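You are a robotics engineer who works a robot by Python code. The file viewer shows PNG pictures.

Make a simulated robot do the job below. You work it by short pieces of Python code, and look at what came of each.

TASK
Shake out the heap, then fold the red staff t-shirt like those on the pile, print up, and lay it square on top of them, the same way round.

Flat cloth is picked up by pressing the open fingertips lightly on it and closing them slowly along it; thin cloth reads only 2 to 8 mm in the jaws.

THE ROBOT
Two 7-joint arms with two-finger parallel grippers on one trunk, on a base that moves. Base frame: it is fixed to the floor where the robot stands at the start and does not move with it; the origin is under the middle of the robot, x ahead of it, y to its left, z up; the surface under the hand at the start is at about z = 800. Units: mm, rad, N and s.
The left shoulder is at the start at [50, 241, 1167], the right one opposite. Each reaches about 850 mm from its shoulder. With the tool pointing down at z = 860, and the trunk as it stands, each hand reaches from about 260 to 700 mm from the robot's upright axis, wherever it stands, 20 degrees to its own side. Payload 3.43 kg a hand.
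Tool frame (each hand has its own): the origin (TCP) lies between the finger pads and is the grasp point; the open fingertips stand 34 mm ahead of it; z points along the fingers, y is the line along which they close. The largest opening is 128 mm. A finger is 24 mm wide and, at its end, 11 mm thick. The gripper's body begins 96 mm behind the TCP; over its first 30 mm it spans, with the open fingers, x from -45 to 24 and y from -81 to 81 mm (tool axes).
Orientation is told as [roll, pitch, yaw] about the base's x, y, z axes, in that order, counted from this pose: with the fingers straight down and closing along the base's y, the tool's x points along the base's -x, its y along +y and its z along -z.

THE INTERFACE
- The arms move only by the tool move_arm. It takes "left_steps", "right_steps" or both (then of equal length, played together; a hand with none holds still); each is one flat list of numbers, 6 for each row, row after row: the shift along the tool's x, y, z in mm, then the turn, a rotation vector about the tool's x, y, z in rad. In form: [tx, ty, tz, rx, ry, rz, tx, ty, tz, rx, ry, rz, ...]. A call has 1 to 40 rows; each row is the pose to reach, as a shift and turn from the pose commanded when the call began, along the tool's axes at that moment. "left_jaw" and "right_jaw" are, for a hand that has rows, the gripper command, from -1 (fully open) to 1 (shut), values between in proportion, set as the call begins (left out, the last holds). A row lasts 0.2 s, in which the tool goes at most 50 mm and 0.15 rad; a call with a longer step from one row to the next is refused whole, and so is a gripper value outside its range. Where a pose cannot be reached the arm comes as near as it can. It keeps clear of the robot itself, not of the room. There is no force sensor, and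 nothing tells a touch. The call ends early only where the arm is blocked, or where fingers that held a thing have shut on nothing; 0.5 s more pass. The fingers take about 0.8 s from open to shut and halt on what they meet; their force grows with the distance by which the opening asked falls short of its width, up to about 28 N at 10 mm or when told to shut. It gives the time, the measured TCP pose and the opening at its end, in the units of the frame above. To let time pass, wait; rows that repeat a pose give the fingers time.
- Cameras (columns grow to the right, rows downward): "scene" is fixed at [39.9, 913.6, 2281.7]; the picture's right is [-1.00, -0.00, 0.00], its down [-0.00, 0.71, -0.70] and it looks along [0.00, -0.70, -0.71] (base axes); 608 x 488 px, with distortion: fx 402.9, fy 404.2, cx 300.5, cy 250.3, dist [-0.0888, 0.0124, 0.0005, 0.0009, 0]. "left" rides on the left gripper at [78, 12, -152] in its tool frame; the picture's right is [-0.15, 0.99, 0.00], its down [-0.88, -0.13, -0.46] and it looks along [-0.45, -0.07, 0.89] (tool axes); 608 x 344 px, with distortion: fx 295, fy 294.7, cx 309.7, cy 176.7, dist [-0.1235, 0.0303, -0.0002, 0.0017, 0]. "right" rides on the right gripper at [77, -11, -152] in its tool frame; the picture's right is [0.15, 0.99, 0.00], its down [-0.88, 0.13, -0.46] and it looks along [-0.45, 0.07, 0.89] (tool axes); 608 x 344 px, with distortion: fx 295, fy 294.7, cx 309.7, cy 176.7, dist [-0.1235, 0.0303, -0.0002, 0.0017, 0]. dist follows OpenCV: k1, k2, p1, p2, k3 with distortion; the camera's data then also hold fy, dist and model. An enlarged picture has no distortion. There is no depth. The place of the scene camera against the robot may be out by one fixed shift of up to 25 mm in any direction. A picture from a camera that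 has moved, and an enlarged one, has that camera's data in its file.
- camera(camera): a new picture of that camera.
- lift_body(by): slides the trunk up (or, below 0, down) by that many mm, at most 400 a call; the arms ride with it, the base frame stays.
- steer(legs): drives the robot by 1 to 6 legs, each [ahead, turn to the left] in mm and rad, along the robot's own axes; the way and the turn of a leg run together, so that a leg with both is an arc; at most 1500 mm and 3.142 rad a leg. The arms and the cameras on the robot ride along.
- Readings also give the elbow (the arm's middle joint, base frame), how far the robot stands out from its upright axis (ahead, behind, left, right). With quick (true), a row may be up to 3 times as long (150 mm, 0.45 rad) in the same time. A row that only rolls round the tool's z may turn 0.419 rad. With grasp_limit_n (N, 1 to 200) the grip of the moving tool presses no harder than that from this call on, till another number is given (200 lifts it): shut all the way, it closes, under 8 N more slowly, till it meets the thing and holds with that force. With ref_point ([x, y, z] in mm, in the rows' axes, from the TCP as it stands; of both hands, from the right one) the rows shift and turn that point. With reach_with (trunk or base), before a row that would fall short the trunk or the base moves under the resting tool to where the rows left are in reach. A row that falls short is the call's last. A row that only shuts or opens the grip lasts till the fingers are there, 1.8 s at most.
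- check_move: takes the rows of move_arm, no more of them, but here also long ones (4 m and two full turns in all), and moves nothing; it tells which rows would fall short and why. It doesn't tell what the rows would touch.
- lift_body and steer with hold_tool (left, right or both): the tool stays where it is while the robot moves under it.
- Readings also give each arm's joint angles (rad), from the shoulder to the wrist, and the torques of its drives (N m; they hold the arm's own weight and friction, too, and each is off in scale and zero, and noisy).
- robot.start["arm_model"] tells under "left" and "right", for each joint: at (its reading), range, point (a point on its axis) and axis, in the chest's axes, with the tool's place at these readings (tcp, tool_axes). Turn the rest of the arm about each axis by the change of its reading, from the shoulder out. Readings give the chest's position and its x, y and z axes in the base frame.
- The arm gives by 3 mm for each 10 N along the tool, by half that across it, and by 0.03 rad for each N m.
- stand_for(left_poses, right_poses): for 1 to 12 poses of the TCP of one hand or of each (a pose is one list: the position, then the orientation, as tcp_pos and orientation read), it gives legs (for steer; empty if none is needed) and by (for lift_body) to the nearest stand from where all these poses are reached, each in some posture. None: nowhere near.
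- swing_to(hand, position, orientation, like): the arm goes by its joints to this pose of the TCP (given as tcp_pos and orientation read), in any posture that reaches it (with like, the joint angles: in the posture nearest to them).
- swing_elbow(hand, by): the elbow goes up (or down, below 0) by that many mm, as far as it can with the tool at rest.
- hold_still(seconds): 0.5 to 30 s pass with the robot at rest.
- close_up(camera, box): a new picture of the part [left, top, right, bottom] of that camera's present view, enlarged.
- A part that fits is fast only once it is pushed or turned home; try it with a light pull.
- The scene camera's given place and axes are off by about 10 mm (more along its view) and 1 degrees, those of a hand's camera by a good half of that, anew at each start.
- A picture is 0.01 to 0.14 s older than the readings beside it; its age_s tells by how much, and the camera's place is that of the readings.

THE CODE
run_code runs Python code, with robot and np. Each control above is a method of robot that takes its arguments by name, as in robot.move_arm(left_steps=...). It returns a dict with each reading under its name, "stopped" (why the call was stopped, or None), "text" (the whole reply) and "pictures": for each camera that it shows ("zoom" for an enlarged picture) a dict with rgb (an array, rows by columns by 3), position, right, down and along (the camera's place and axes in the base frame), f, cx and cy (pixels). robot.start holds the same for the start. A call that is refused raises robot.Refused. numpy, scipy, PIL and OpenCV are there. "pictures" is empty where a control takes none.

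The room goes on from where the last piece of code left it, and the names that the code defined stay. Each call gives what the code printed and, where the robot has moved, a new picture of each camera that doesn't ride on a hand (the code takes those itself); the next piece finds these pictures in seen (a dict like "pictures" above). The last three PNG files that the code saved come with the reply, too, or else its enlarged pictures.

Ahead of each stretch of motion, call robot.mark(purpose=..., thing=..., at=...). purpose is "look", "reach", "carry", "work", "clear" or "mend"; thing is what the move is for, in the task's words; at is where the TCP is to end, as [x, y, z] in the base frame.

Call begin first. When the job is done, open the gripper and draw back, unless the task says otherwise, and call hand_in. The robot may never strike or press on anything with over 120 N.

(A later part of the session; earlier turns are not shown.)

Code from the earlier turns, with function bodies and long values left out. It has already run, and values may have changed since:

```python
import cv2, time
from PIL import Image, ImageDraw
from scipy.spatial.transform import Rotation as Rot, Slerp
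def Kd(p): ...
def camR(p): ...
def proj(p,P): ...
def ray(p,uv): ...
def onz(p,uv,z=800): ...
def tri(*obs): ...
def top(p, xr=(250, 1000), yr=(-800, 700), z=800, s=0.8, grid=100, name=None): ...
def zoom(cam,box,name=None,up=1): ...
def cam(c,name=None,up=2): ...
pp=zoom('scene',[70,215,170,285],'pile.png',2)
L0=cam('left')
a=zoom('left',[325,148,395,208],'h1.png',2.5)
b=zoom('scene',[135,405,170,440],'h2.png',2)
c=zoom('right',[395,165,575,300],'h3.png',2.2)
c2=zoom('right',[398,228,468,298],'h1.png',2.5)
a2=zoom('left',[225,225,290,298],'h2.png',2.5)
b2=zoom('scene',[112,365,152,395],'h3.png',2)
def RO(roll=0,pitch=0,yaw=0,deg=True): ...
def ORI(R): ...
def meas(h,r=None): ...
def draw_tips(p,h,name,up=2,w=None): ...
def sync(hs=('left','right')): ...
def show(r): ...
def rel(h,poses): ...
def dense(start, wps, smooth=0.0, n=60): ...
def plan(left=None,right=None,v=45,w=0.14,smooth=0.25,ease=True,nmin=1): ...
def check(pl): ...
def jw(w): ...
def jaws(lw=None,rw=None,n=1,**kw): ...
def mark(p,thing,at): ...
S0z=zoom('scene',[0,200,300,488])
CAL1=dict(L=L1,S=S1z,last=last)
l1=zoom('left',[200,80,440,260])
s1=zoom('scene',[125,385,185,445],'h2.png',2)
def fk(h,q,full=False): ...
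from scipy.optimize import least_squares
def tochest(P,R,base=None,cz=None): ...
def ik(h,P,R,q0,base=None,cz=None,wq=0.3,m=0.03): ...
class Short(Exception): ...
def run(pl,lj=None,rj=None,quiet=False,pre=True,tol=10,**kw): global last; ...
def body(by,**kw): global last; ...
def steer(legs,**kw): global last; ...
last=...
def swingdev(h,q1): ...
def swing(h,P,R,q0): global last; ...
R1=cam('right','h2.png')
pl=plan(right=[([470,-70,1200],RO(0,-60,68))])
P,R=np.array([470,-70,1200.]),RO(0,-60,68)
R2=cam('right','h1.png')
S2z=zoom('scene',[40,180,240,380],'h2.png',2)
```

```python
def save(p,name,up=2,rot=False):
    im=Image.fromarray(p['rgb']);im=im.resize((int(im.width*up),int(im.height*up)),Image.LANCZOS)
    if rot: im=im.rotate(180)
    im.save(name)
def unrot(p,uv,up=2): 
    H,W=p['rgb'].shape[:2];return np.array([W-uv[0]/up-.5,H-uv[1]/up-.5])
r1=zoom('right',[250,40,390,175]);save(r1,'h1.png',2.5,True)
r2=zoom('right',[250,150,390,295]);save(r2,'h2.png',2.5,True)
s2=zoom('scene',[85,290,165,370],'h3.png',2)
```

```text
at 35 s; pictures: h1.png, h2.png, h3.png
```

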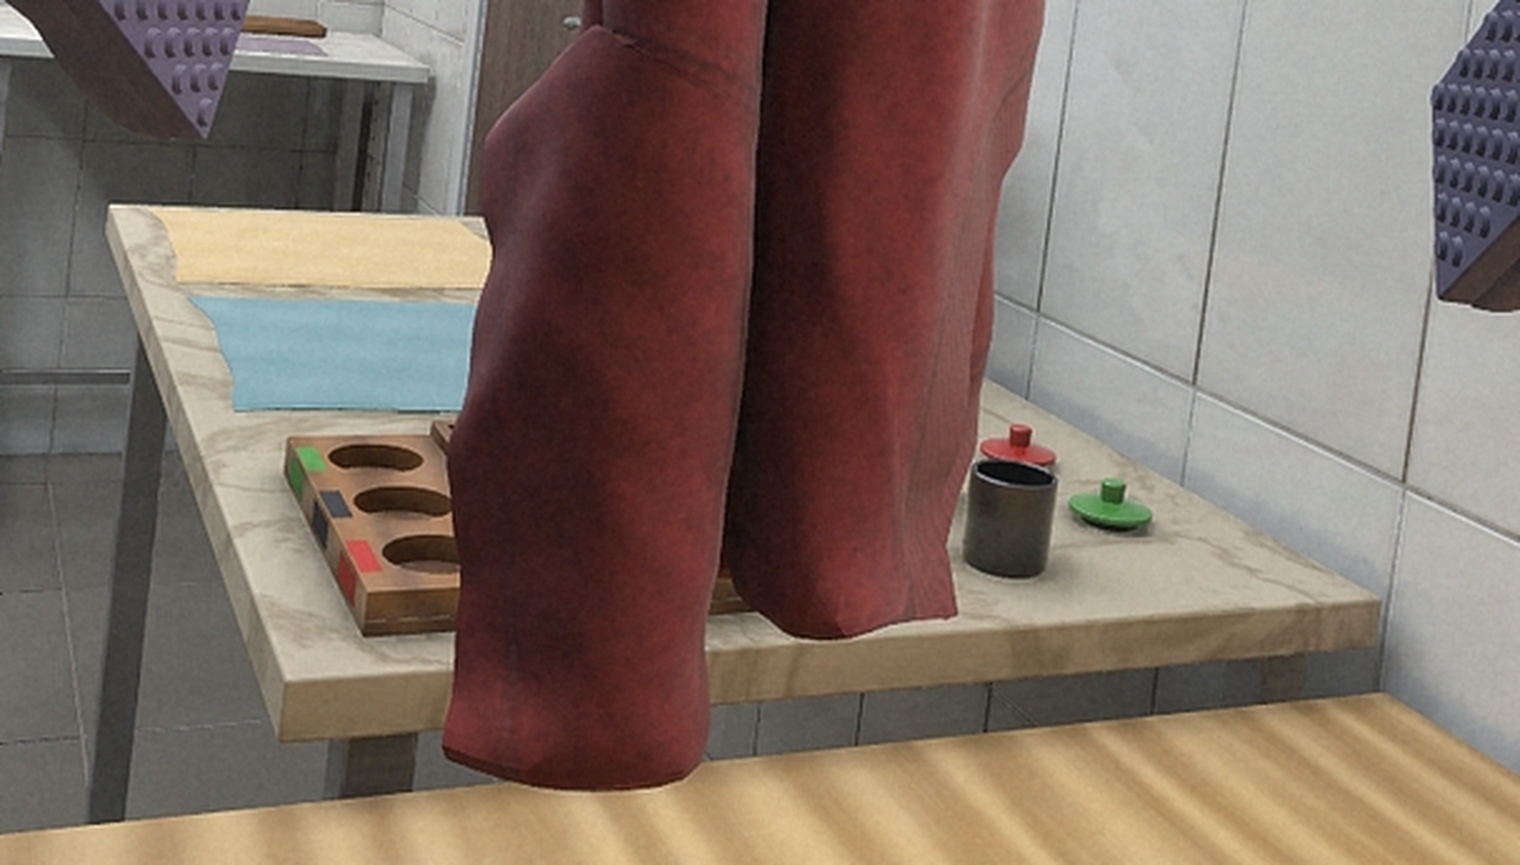

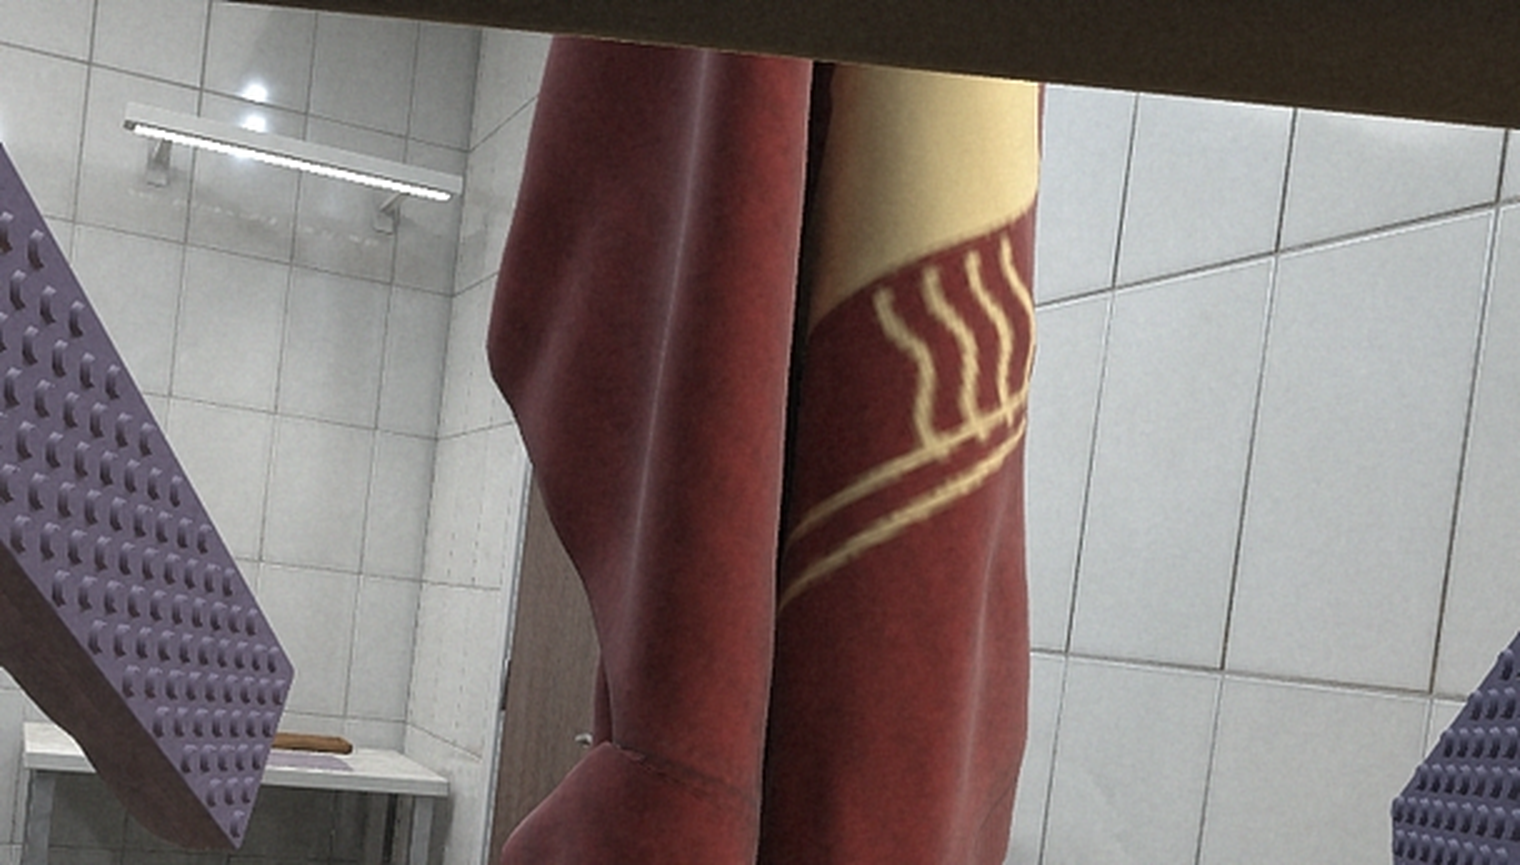

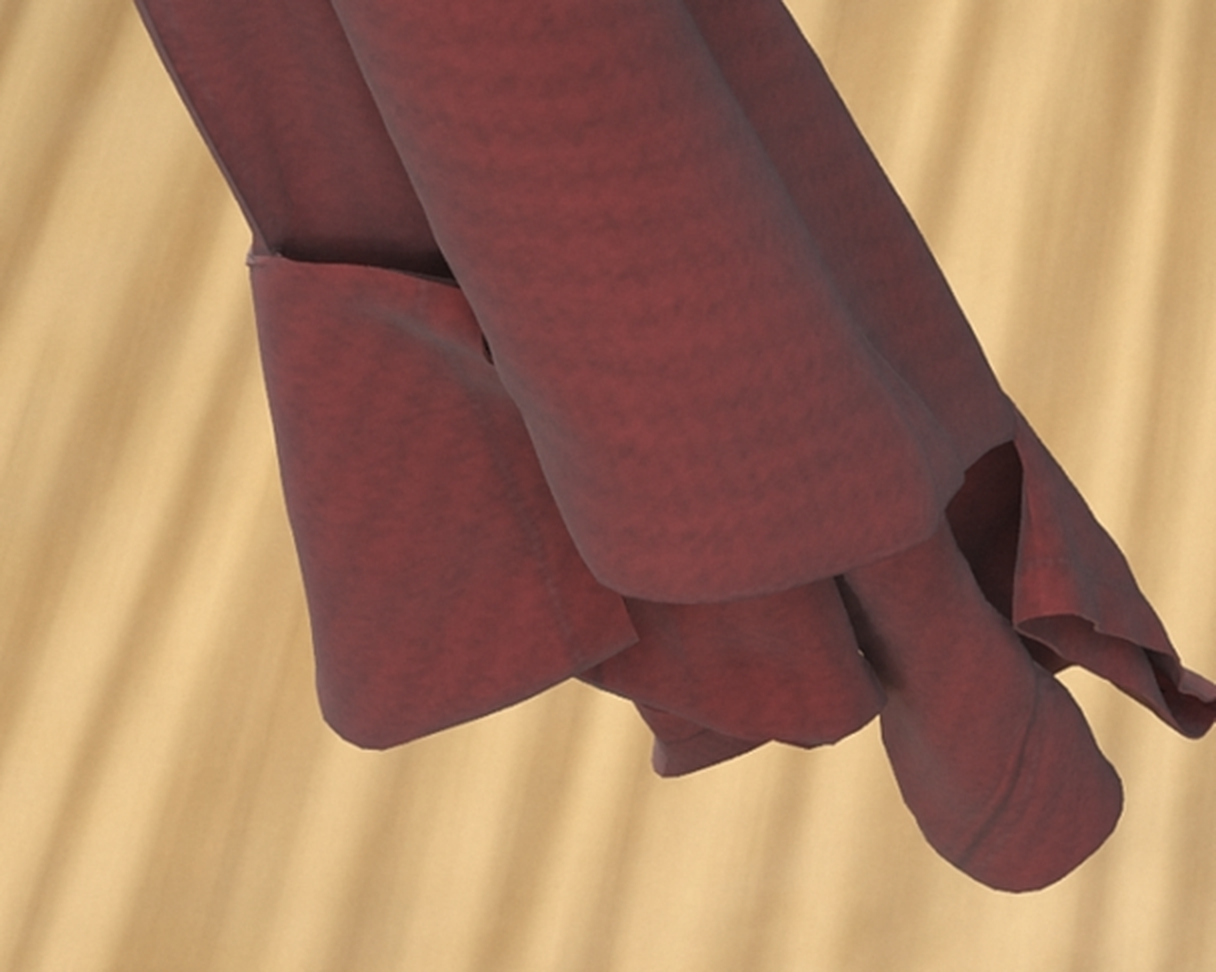

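```python
k1=zoom('scene',[55,192,105,232],'h1.png',2)
k2=zoom('scene',[150,245,205,290],'h2.png',2)
k3=zoom('right',[200,20,460,110],'h3.png',2.5)
KL=last
```

```text
at 35 s; pictures: h1.png, h2.png, h3.png
```

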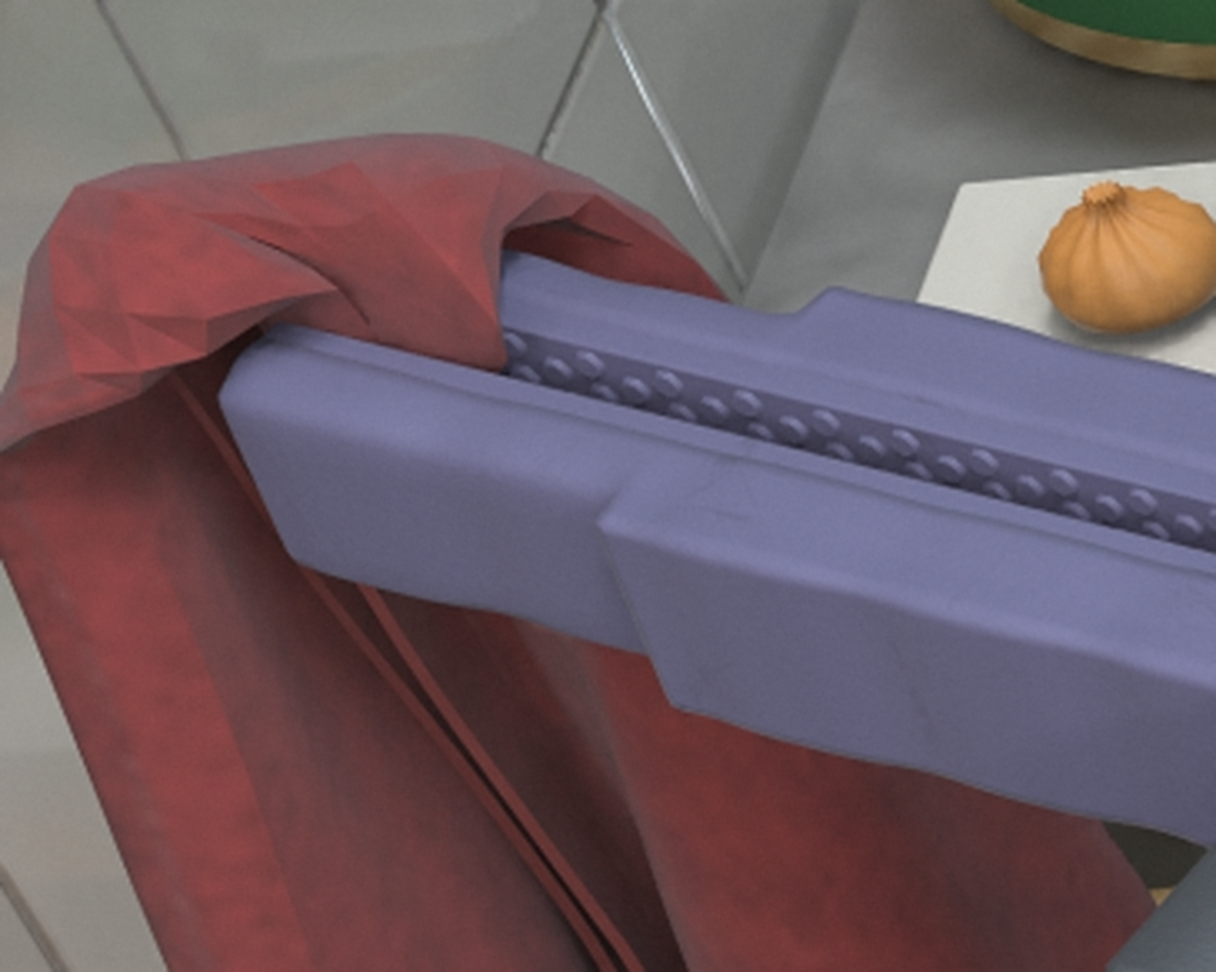

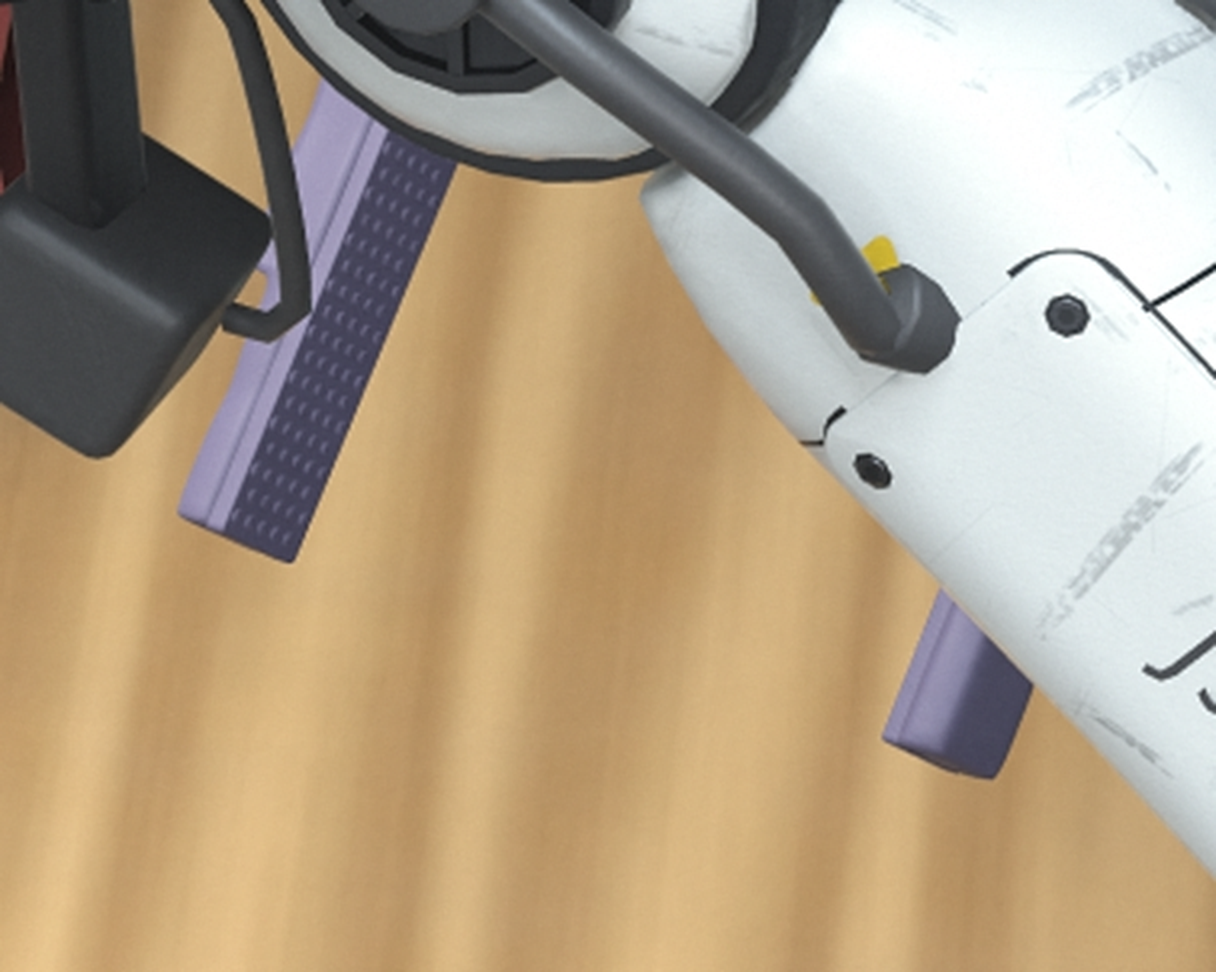

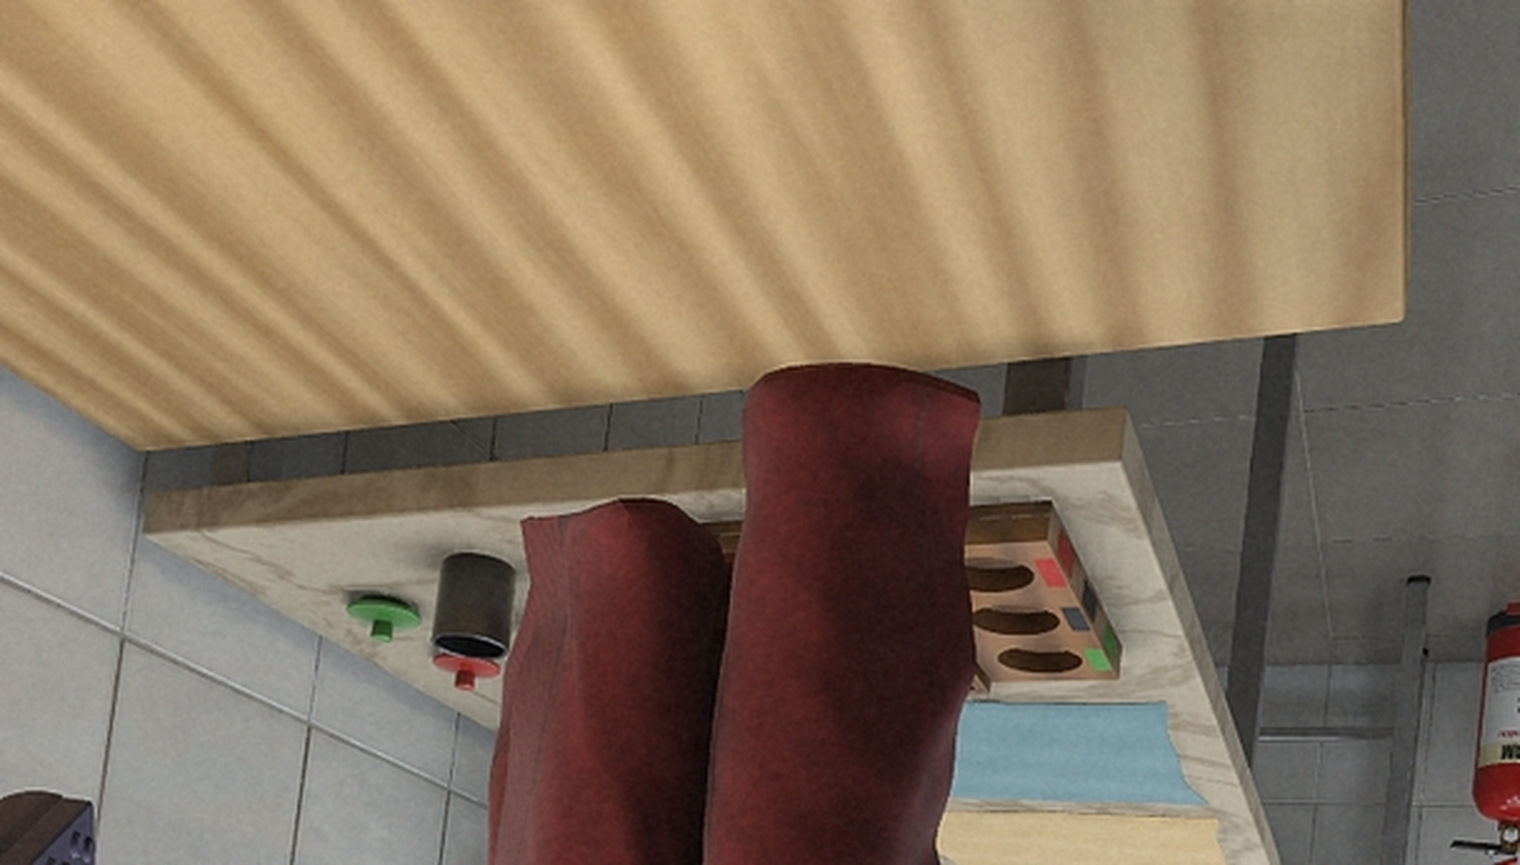

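```python
k4=zoom('scene',[170,455,215,488],'h1.png',2)
k5=zoom('right',[190,115,430,200],'h2.png',2.5)
Image.fromarray(np.vstack([cv2.resize(L0['rgb'][0:100,420:540],None,fx=6,fy=6,interpolation=cv2.INTER_CUBIC),cv2.resize(R1['rgb'][200:280,0:120],None,fx=6,fy=6,interpolation=cv2.INTER_CUBIC)])).save('h3.png')
```

```text
at 35 s; pictures: h1.png, h2.png, h3.png
```

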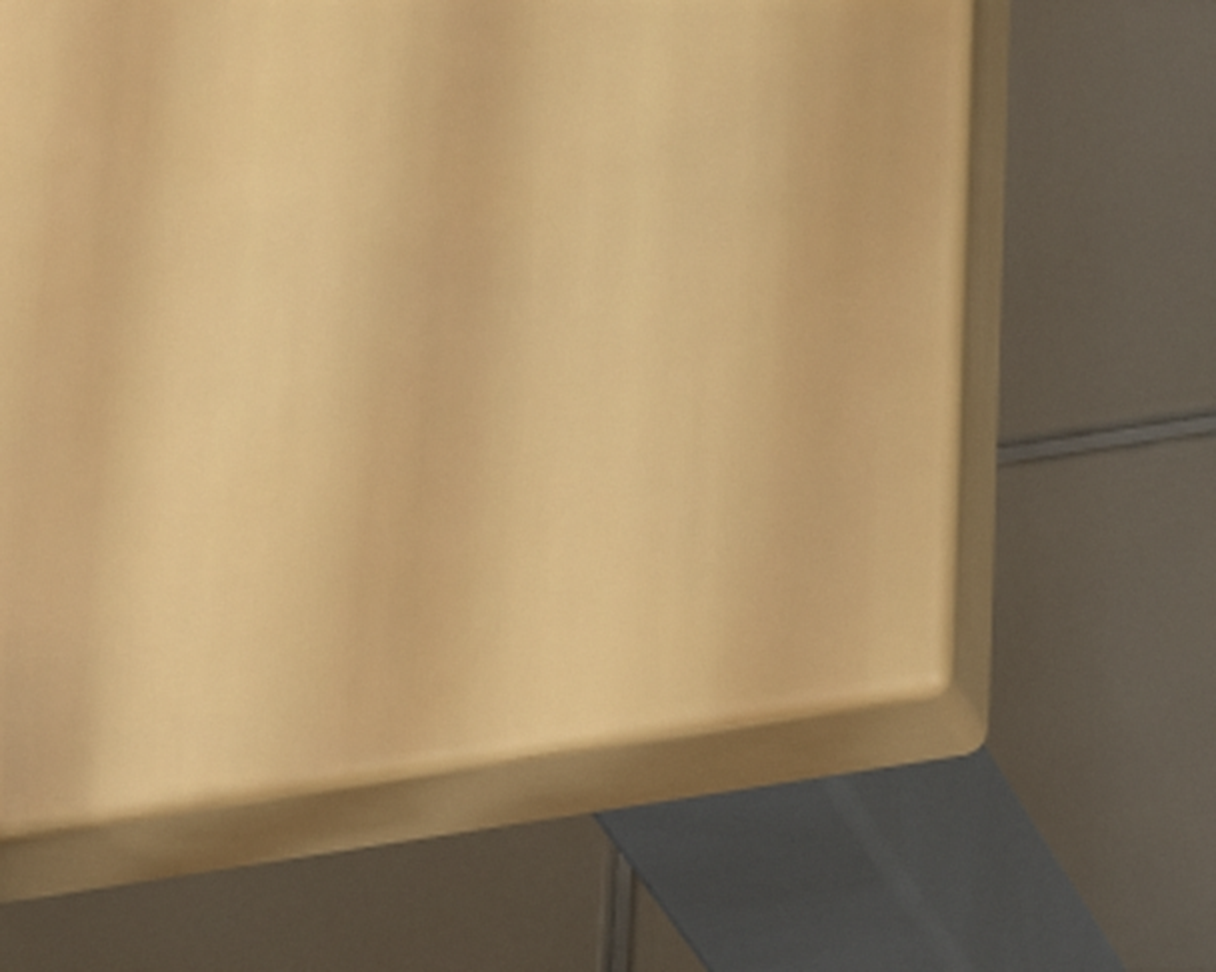

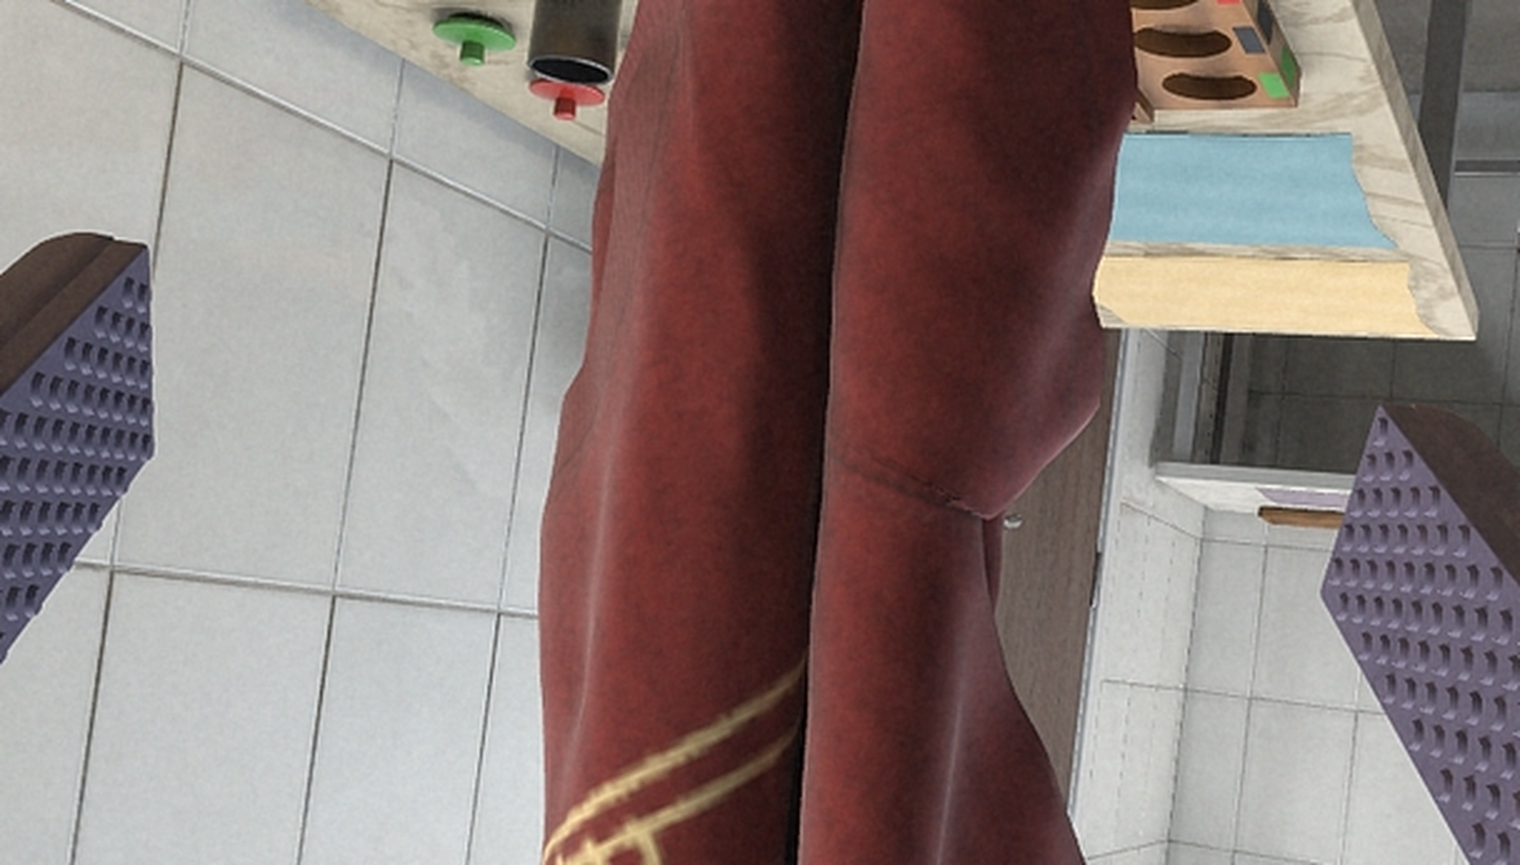

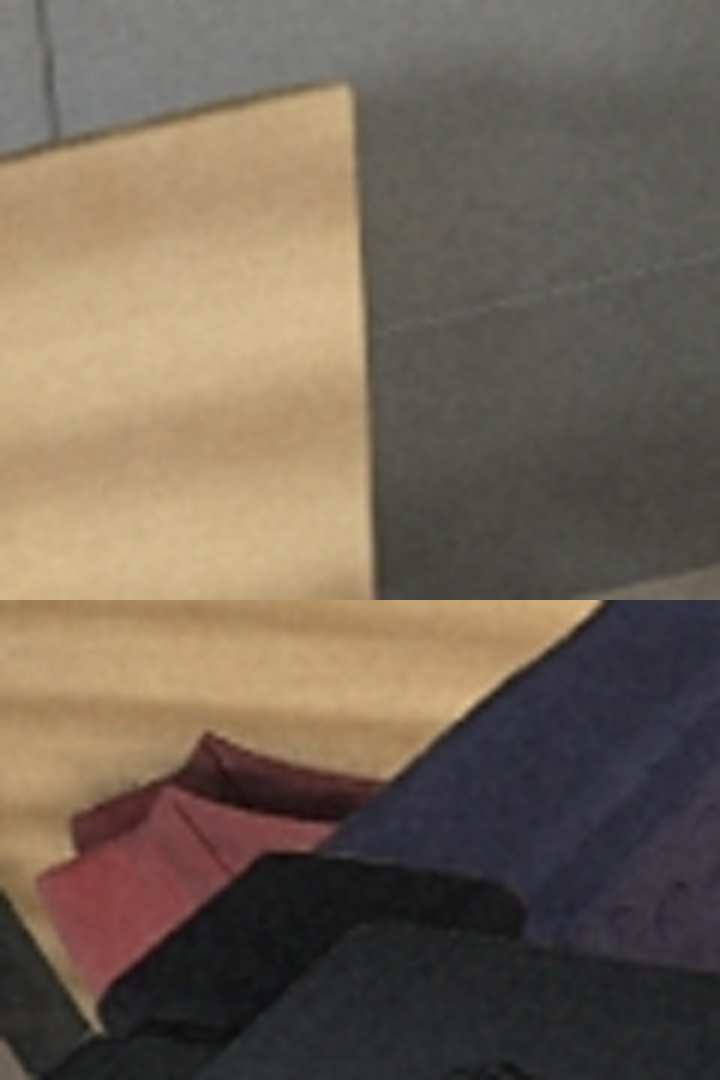

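```python
def U(u,v,up): return np.array([(u+.5)/up-.5,(v+.5)/up-.5])
def corr(p,x):
    Rm=camR(p).T; Rn=Rm@Rot.from_rotvec(x[:3]).as_matrix()
    q=dict(p);q['position']=np.array(p['position'])+Rm@x[3:6];q['right'],q['down'],q['along']=Rn.T;return q
# free points: name -> list of (cam, pic, uv)
FP={'A':[('left',a,U(916,278,2.5)),('scene',b,U(735,757,2)),('right',c,U(1066,202,2.2)),('left',l1,U(665,151,2))],
 'B':[('left',a,U(1080,560,2.5)),('scene',b,U(427,885,2))],
 'c1':[('left',a2,U(563,218,2.5)),('right',c2,U(570,181,2.5)),('scene',b2,U(920,287,2))],
 'c2':[('left',a2,U(568,187,2.5)),('right',c2,U(496,149,2.5))],
 'FL':[('left',L0,U(352,84,6)+[420,0]),('scene',k4,U(950,692,2)),('right',k3,U(1404,321,2.5))],
 'p1':[('right',R1,U(207,132,6)+[0,200]),('scene',pp,U(1063,369,2))],
 'p2':[('right',R1,U(170,186,6)+[0,200]),('scene',pp,U(1032,337,2))],
 'BL':[('right',k3,U(142,451,2.5))],
 'BR':[('scene',pp,U(128,273,2))],
 'FR':[('scene',S0z,U(396,35,1))]}
# known fingertip points: (cam,pic,uv,hand,reading,(sx,sy))
st=robot.start
zl=dict(L0);  # rebuild the start zoom geometry from a fresh zoom (same box -> same intrinsics and tool-fixed pose)
zl=zoom('left',[140,100,480,290]);zr=zoom('right',[140,100,480,290])
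KP=[('left',zl,U(263,213,2),'left',KL,(1,-1),128.1),('left',zl,U(296,317,2),'left',KL,(-1,-1),128.1),('left',zl,U(941,122,2),'left',KL,(1,1),128.1),('left',zl,U(940,235,2),'left',KL,(-1,1),128.1),
 ('left',l1,U(342,280,2),'left',CAL1['last'],(1,-1),71.7),('left',l1,U(372,398,2),'left',CAL1['last'],(-1,-1),71.7),('left',l1,U(765,222,2),'left',CAL1['last'],(1,1),71.7),
 ('right',k5,U(147,245,2.5),'right',KL,(1,-1),128.1),('right',k5,U(153,457,2.5),'right',KL,(-1,-1),128.1),('right',k5,U(1380,406,2.5),'right',KL,(1,1),128.1),('right',k5,U(1321,595,2.5),'right',KL,(-1,1),128.1),
 ('scene',k2,U(225,531,2),'right',KL,(-1,-1),128.1),('scene',k2,U(293,563,2),'right',KL,(1,-1),128.1),('scene',k2,U(883,738,2),'right',KL,(-1,1),128.1),
 ('scene',k1,U(272,324,2),'left',KL,(-1,1),4.8),('scene',s1,U(765,428,2),'left',CAL1['last'],(1,-1),71.7)]
names=list(FP);CI={'scene':0,'left':1,'right':2}
X0=[]
for n in names:
    X0+=list(tri(*[(p,uv) for _,p,uv in FP[n]])[0] if len(FP[n])>1 else onz(FP[n][0][1],FP[n][0][2]))
def ang(p,uv,P): return (proj(p,P)-uv)/p['f']*1000
def resid(x,verbose=False):
    cs=x[:18].reshape(3,6);tz,hw,zt=x[18:21];Pt=dict(zip(names,x[21:].reshape(-1,3)));r=[]
    for n in names:
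        for cm,p,uv in FP[n]:
            e=ang(corr(p,cs[CI[cm]]),uv,Pt[n]);r+=list(e/(1 if cm=='scene' else 2))
            if verbose:print(n,cm,e,Pt[n])
    for cm,p,uv,h,rd,(sx,sy),w in KP:
        P,R=meas(h,rd);e=ang(corr(p,cs[CI[cm]]),uv,P+R@np.array([sx*hw,sy*w/2,tz]));r+=list(e/(1.2 if cm=='scene' else 3))
        if verbose:print('tip',cm,h,sx,sy,e)
    for n in('FL','BL','BR','FR'): r.append((Pt[n][2]-zt)/1.)
    e1=Pt['FR']-Pt['FL'];e2=Pt['BL']-Pt['FL'];r+=list((Pt['BR']-Pt['FL']-e1-e2)[:2]/4);r.append(e1@e2/np.linalg.norm(e1)/3)
    r+=list(cs[0,:3]/.017)+list(cs[0,3:]/18)
    for i in(1,2): r+=list(cs[i,:3]/.01)+list(cs[i,3:]/[5,5,8])
    r+=[(tz-34)/4,(hw-11.5)/1,(zt-800)/5]
    return np.array(r)
sol=least_squares(resid,np.r_[np.zeros(18),34,11.5,800,X0],x_scale=np.r_[np.tile([.01]*3+[5]*3,3),np.ones(3+len(X0))*3])
resid(sol.x,True);print(np.degrees(sol.x[:18].reshape(3,6)[:,:3]).round(2).tolist(),sol.x[:18].reshape(3,6)[:,3:],sol.x[18:21],sol.cost)
```

```text
A left [ 0.6 -0.4] [557.7 385.8 809.3]
A scene [-0.5 -0.5] [557.7 385.8 809.3]
A right [-0.6  1.1] [557.7 385.8 809.3]
A left [-0.4 -0.7] [557.7 385.8 809.3]
B left [-0.   0.2] [595.5 402.  807.2]
B scene [0.2 0.1] [595.5 402.  807.2]
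c1 left [-0.8 -0.1] [666.6 156.1 816.1]
c1 right [-0.   0.5] [666.6 156.1 816.1]
c1 scene [0.1 0.7] [666.6 156.1 816.1]
c2 left [0.1 0.5] [673.8 152.  799.9]
c2 right [ 0.1 -0.5] [673.8 152.  799.9]
FL left [ 0.3 -0.3] [363.2 539.5 798.3]
FL scene [-0.2 -0.2] [363.2 539.5 798.3]
FL right [-0.2 -0.3] [363.2 539.5 798.3]
p1 right [ 0.3 -0. ] [ 797.6 -642.4  789.4]
p1 scene [ 0.1 -0.3] [ 797.6 -642.4  789.4]
p2 right [0.3 0. ] [ 805.7 -641.   811.6]
p2 scene [ 0.1 -0.3] [ 805.7 -641.   811.6]
BL right [-0.5  0.1] [1090.1  625.7  798.3]
BR scene [0.3 0.7] [1251.1 -705.5  798.7]
FR scene [-0.1 -0.6] [ 522.4 -789.   798.2]
tip left left 1 -1 [1.3 1.8]
tip left left -1 -1 [2.1 2.3]
tip left left 1 1 [0.9 0.8]
tip left left -1 1 [1.  1.3]
tip left left 1 -1 [ 0.2 -2. ]
tip left left -1 -1 [-0.3 -2.5]
tip left left 1 1 [-4.4 -0.5]
tip right right 1 -1 [0.1 1.3]
tip right right -1 -1 [-0.6 -1.6]
tip right right 1 1 [ 0.7 -1. ]
tip right right -1 1 [0.3 0.1]
tip scene right -1 -1 [ 0.1 -0.2]
tip scene right 1 -1 [ 0.2 -0.3]
tip scene right -1 1 [-0.4 -0.3]
tip scene left -1 1 [0.4 0.1]
tip scene left 1 -1 [-0.2  1. ]
[[-0.2, 0.39, 0.92], [0.42, 0.46, -0.26], [-0.21, -0.56, 0.66]] [[ 2.2  9.6  1.9]
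 [-0.  -3.6 11. ]
 [ 1.1 -3.2  8.7]] [ 34.7  11.5 798.4] 10.421623458796963
at 35 s; pictures: 087_zoom.png, 088_zoom.png
```

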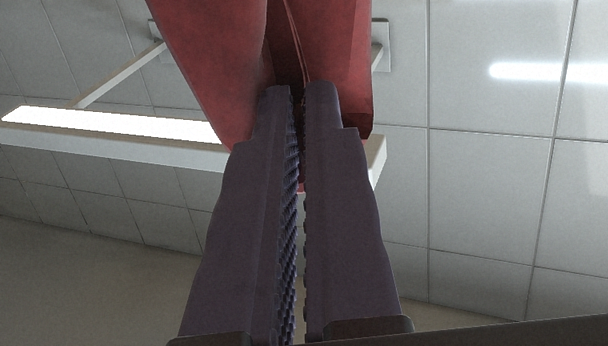

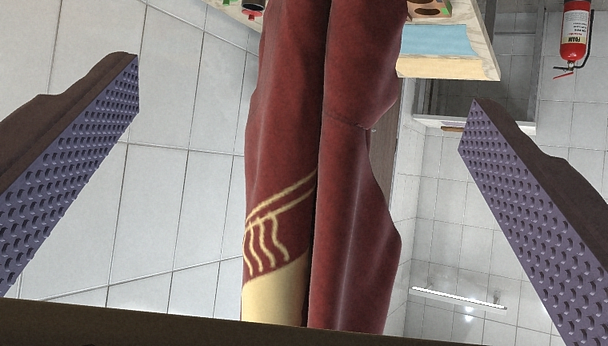

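```python
_res0=resid
def resid2(x): 
    Pt=dict(zip(names,x[21:].reshape(-1,3)));return np.r_[_res0(x),(Pt['p1'][2]-808)/4,(Pt['c2'][2]-803)/2]
sol=least_squares(resid2,sol.x,x_scale=np.r_[np.tile([.01]*3+[5]*3,3),np.ones(3+len(X0))*3])
CS=dict(zip(('scene','left','right'),sol.x[:18].reshape(3,6)));PT=dict(zip(names,sol.x[21:].reshape(-1,3)));print(PT,sol.x[18:21],sol.cost)
def zoom(cam,box,name=None,up=2,rot=False):
    p=corr(robot.close_up(camera=cam,box=[int(b) for b in box])['pictures']['zoom'],CS[cam])
    if name: save(p,name,up,rot)
    return p
def cam(c,name=None,up=2,rot=False):
    p=corr(robot.camera(camera=c)['pictures'][c],CS[c])
    if name: save(p,name,up,rot)
    return p
s2c=corr(s2,CS['scene']);r1c=corr(r1,CS['right']);r2c=corr(r2,CS['right'])
print('collar tip',tri((s2c,U(660,775,2)),(r1c,unrot(r1c,(958,615),2.5))))
print('armpit B',tri((s2c,U(1012,420,2)),(r1c,unrot(r1c,(597,27),2.5))))
def ony(p,uv,y):
    v=ray(p,uv);o=p['position'];return o+v*(y-o[1])/v[1]
im=cv2.resize(R2['rgb'],None,fx=2.5,fy=2.5,interpolation=cv2.INTER_CUBIC);R2c=corr(R2,CS['right'])
for nm,uv,col in [('armpitA',(250,260),(0,255,0)),('lobe',(345,738),(255,255,0)),('tip',(637,640),(0,255,255)),('lobeB',(1020,888),(255,0,255))]:
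    for y in (200,230,260,290,320):
        P=ony(s2c,U(*uv,2),y);print(nm,P);q=(proj(R2c,P)+.5)*2.5;cv2.circle(im,(int(q[0]),int(q[1])),3,col,-1)
Image.fromarray(im[:,500:1100]).rotate(180).save('h1.png')
```

```text
{'A': array([557.7, 385.7, 810.1]), 'B': array([595.4, 401.5, 808.4]), 'c1': array([666.1, 155.9, 817.6]), 'c2': array([673.1, 151.7, 802.1]), 'FL': array([363.6, 539.2, 799.3]), 'p1': array([ 785.7, -625. ,  806.1]), 'p2': array([ 798.2, -630.3,  822. ]), 'BL': array([1090. ,  624.6,  799.8]), 'BR': array([1247.7, -705.4,  799.8]), 'FR': array([ 519.9, -787.7,  799.3])} [ 34.1  11.5 799.5] 11.837783807335986
collar tip (array([ 628.6,  200.2, 1031.5]), [10.5, 10.5])
armpit B (array([ 502.5,  170.7, 1174.1]), [2.2, 2.2])
armpitA [ 659.2  200.  1295.9]
armpitA [ 633.4  230.  1336.6]
armpitA [ 607.5  260.  1377.4]
armpitA [ 581.7  290.  1418.2]
armpitA [ 555.8  320.  1459. ]
lobe [ 719.5  200.  1063.8]
lobe [ 691.1  230.  1114.2]
lobe [ 662.7  260.  1164.7]
lobe [ 634.4  290.  1215.1]
lobe [ 606.   320.  1265.6]
tip [ 619.3  200.  1113.4]
tip [ 595.1  230.  1161.8]
tip [ 570.9  260.  1210.1]
tip [ 546.7  290.  1258.5]
tip [ 522.5  320.  1306.9]
lobeB [549.  200.  969.7]
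lobeB [ 527.7  230.  1024.1]
lobeB [ 506.5  260.  1078.4]
lobeB [ 485.2  290.  1132.8]
lobeB [ 464.   320.  1187.2]
at 35 s; pictures: h1.png
```

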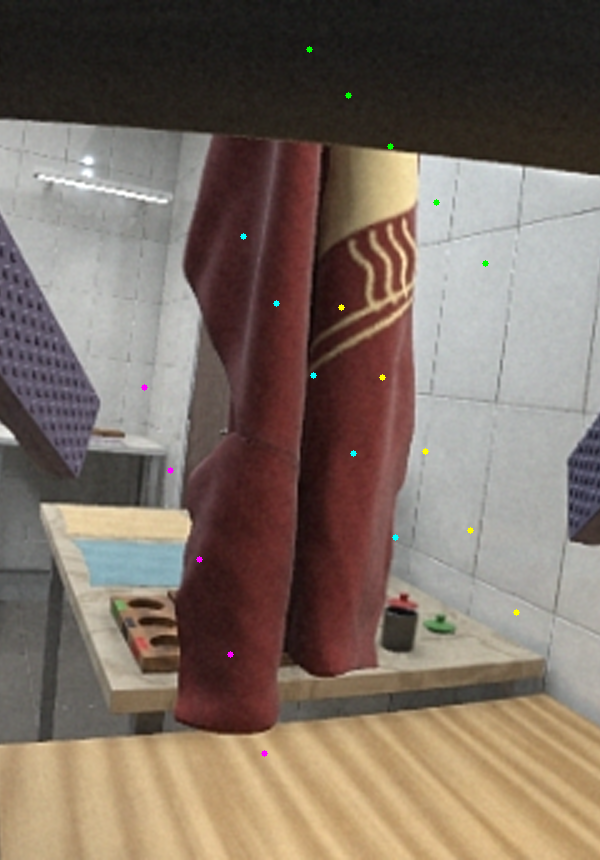

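```python
def roll(R,deg): return R@Rot.from_euler('z',deg,degrees=True).as_matrix()
Pn,Rn=np.array([525,210,1640.]),roll(RO(0,-85,-25),90)
mark('work','shake out the heap',Pn)
run(plan(left=[(Pn,Rn)],w=0.13))
last=robot.hold_still(seconds=1.5)
R3=cam('right','h1.png',rot=True);s3=zoom('scene',[50,200,230,400],'h2.png',2)
```

```text
t 38.4 stopped: None
  left [525.1, 213.3, 1640.5] [  85.3   -0.2 -115. ] w 4.5 cmd [ 525.  210. 1640.] elb [141.0, 440.0, 1448.0] q [-0.36, 2.38, 1.27, 1.3, 1.98, -0.86, -1.3]
  right [470.2, -69.5, 1199.9] [ -0.2 -60.2  68.2] w 128.1 cmd [ 470.  -70. 1200.] elb [236.0, -488.0, 1201.0] q [1.38, 0.98, -1.02, 2.03, 1.8, -0.92, -0.17]
  base [2.9, 1.2, 0.0] chest [0.2, 0.2, 1227.4] out [560.0, 280.0, 510.0, 560.0]
at 42 s; pictures: scene, h1.png, h2.png
```

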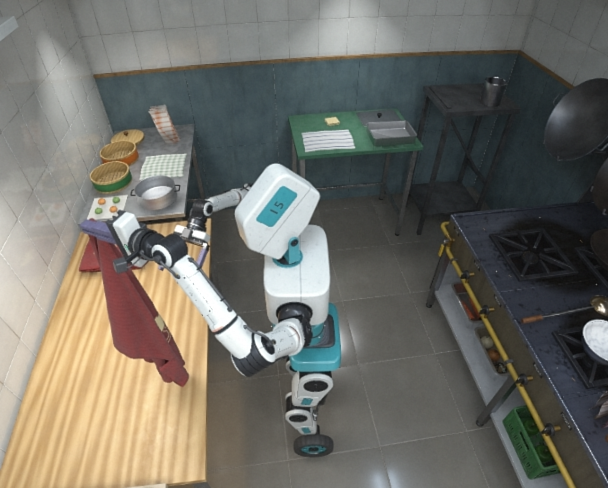

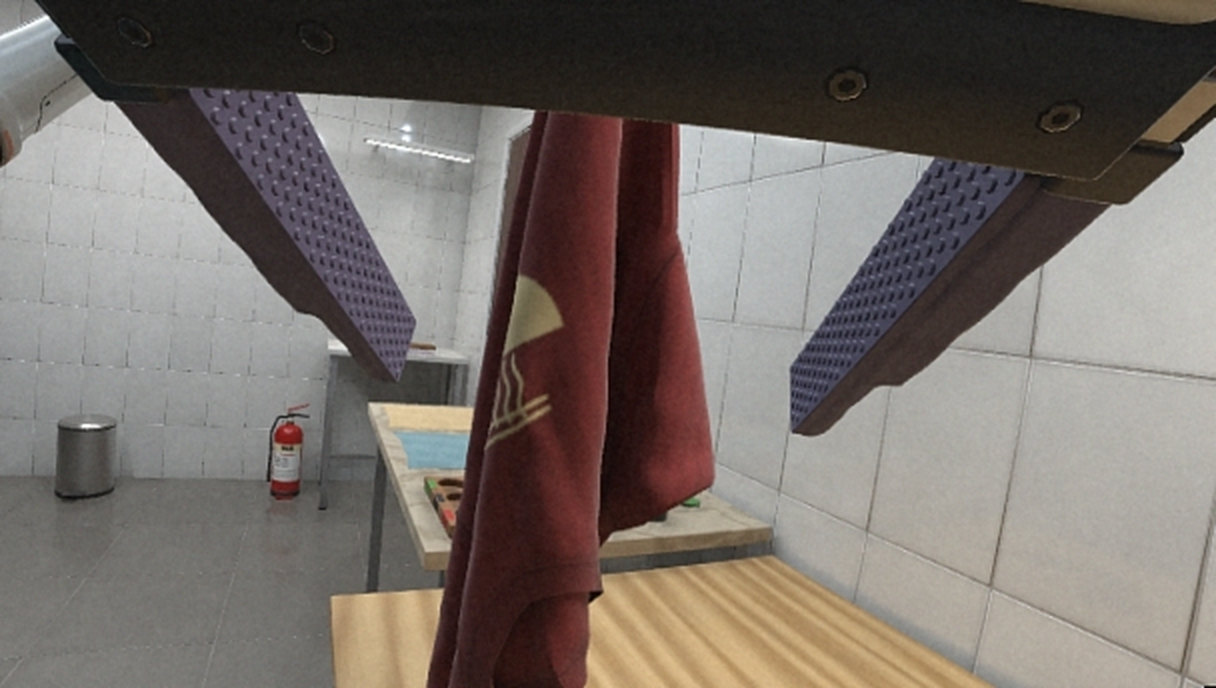

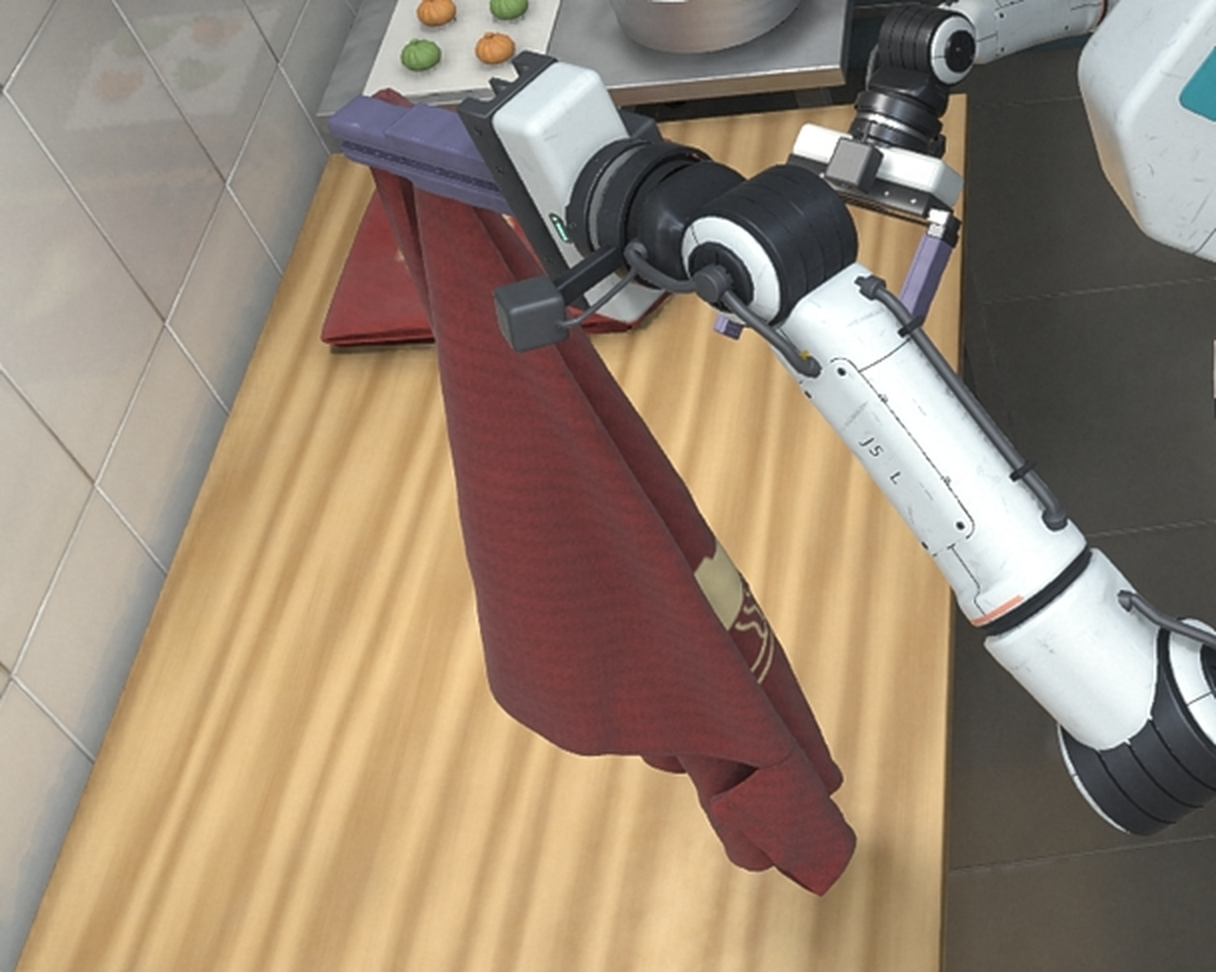

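```python
r1=zoom('right',[225,15,385,140],'h1.png',2.5,True)
r2=zoom('right',[225,120,385,250],'h2.png',2.5,True)
s3=zoom('scene',[100,300,200,395],'h3.png',2)
```

```text
at 42 s; pictures: h1.png, h2.png, h3.png
```

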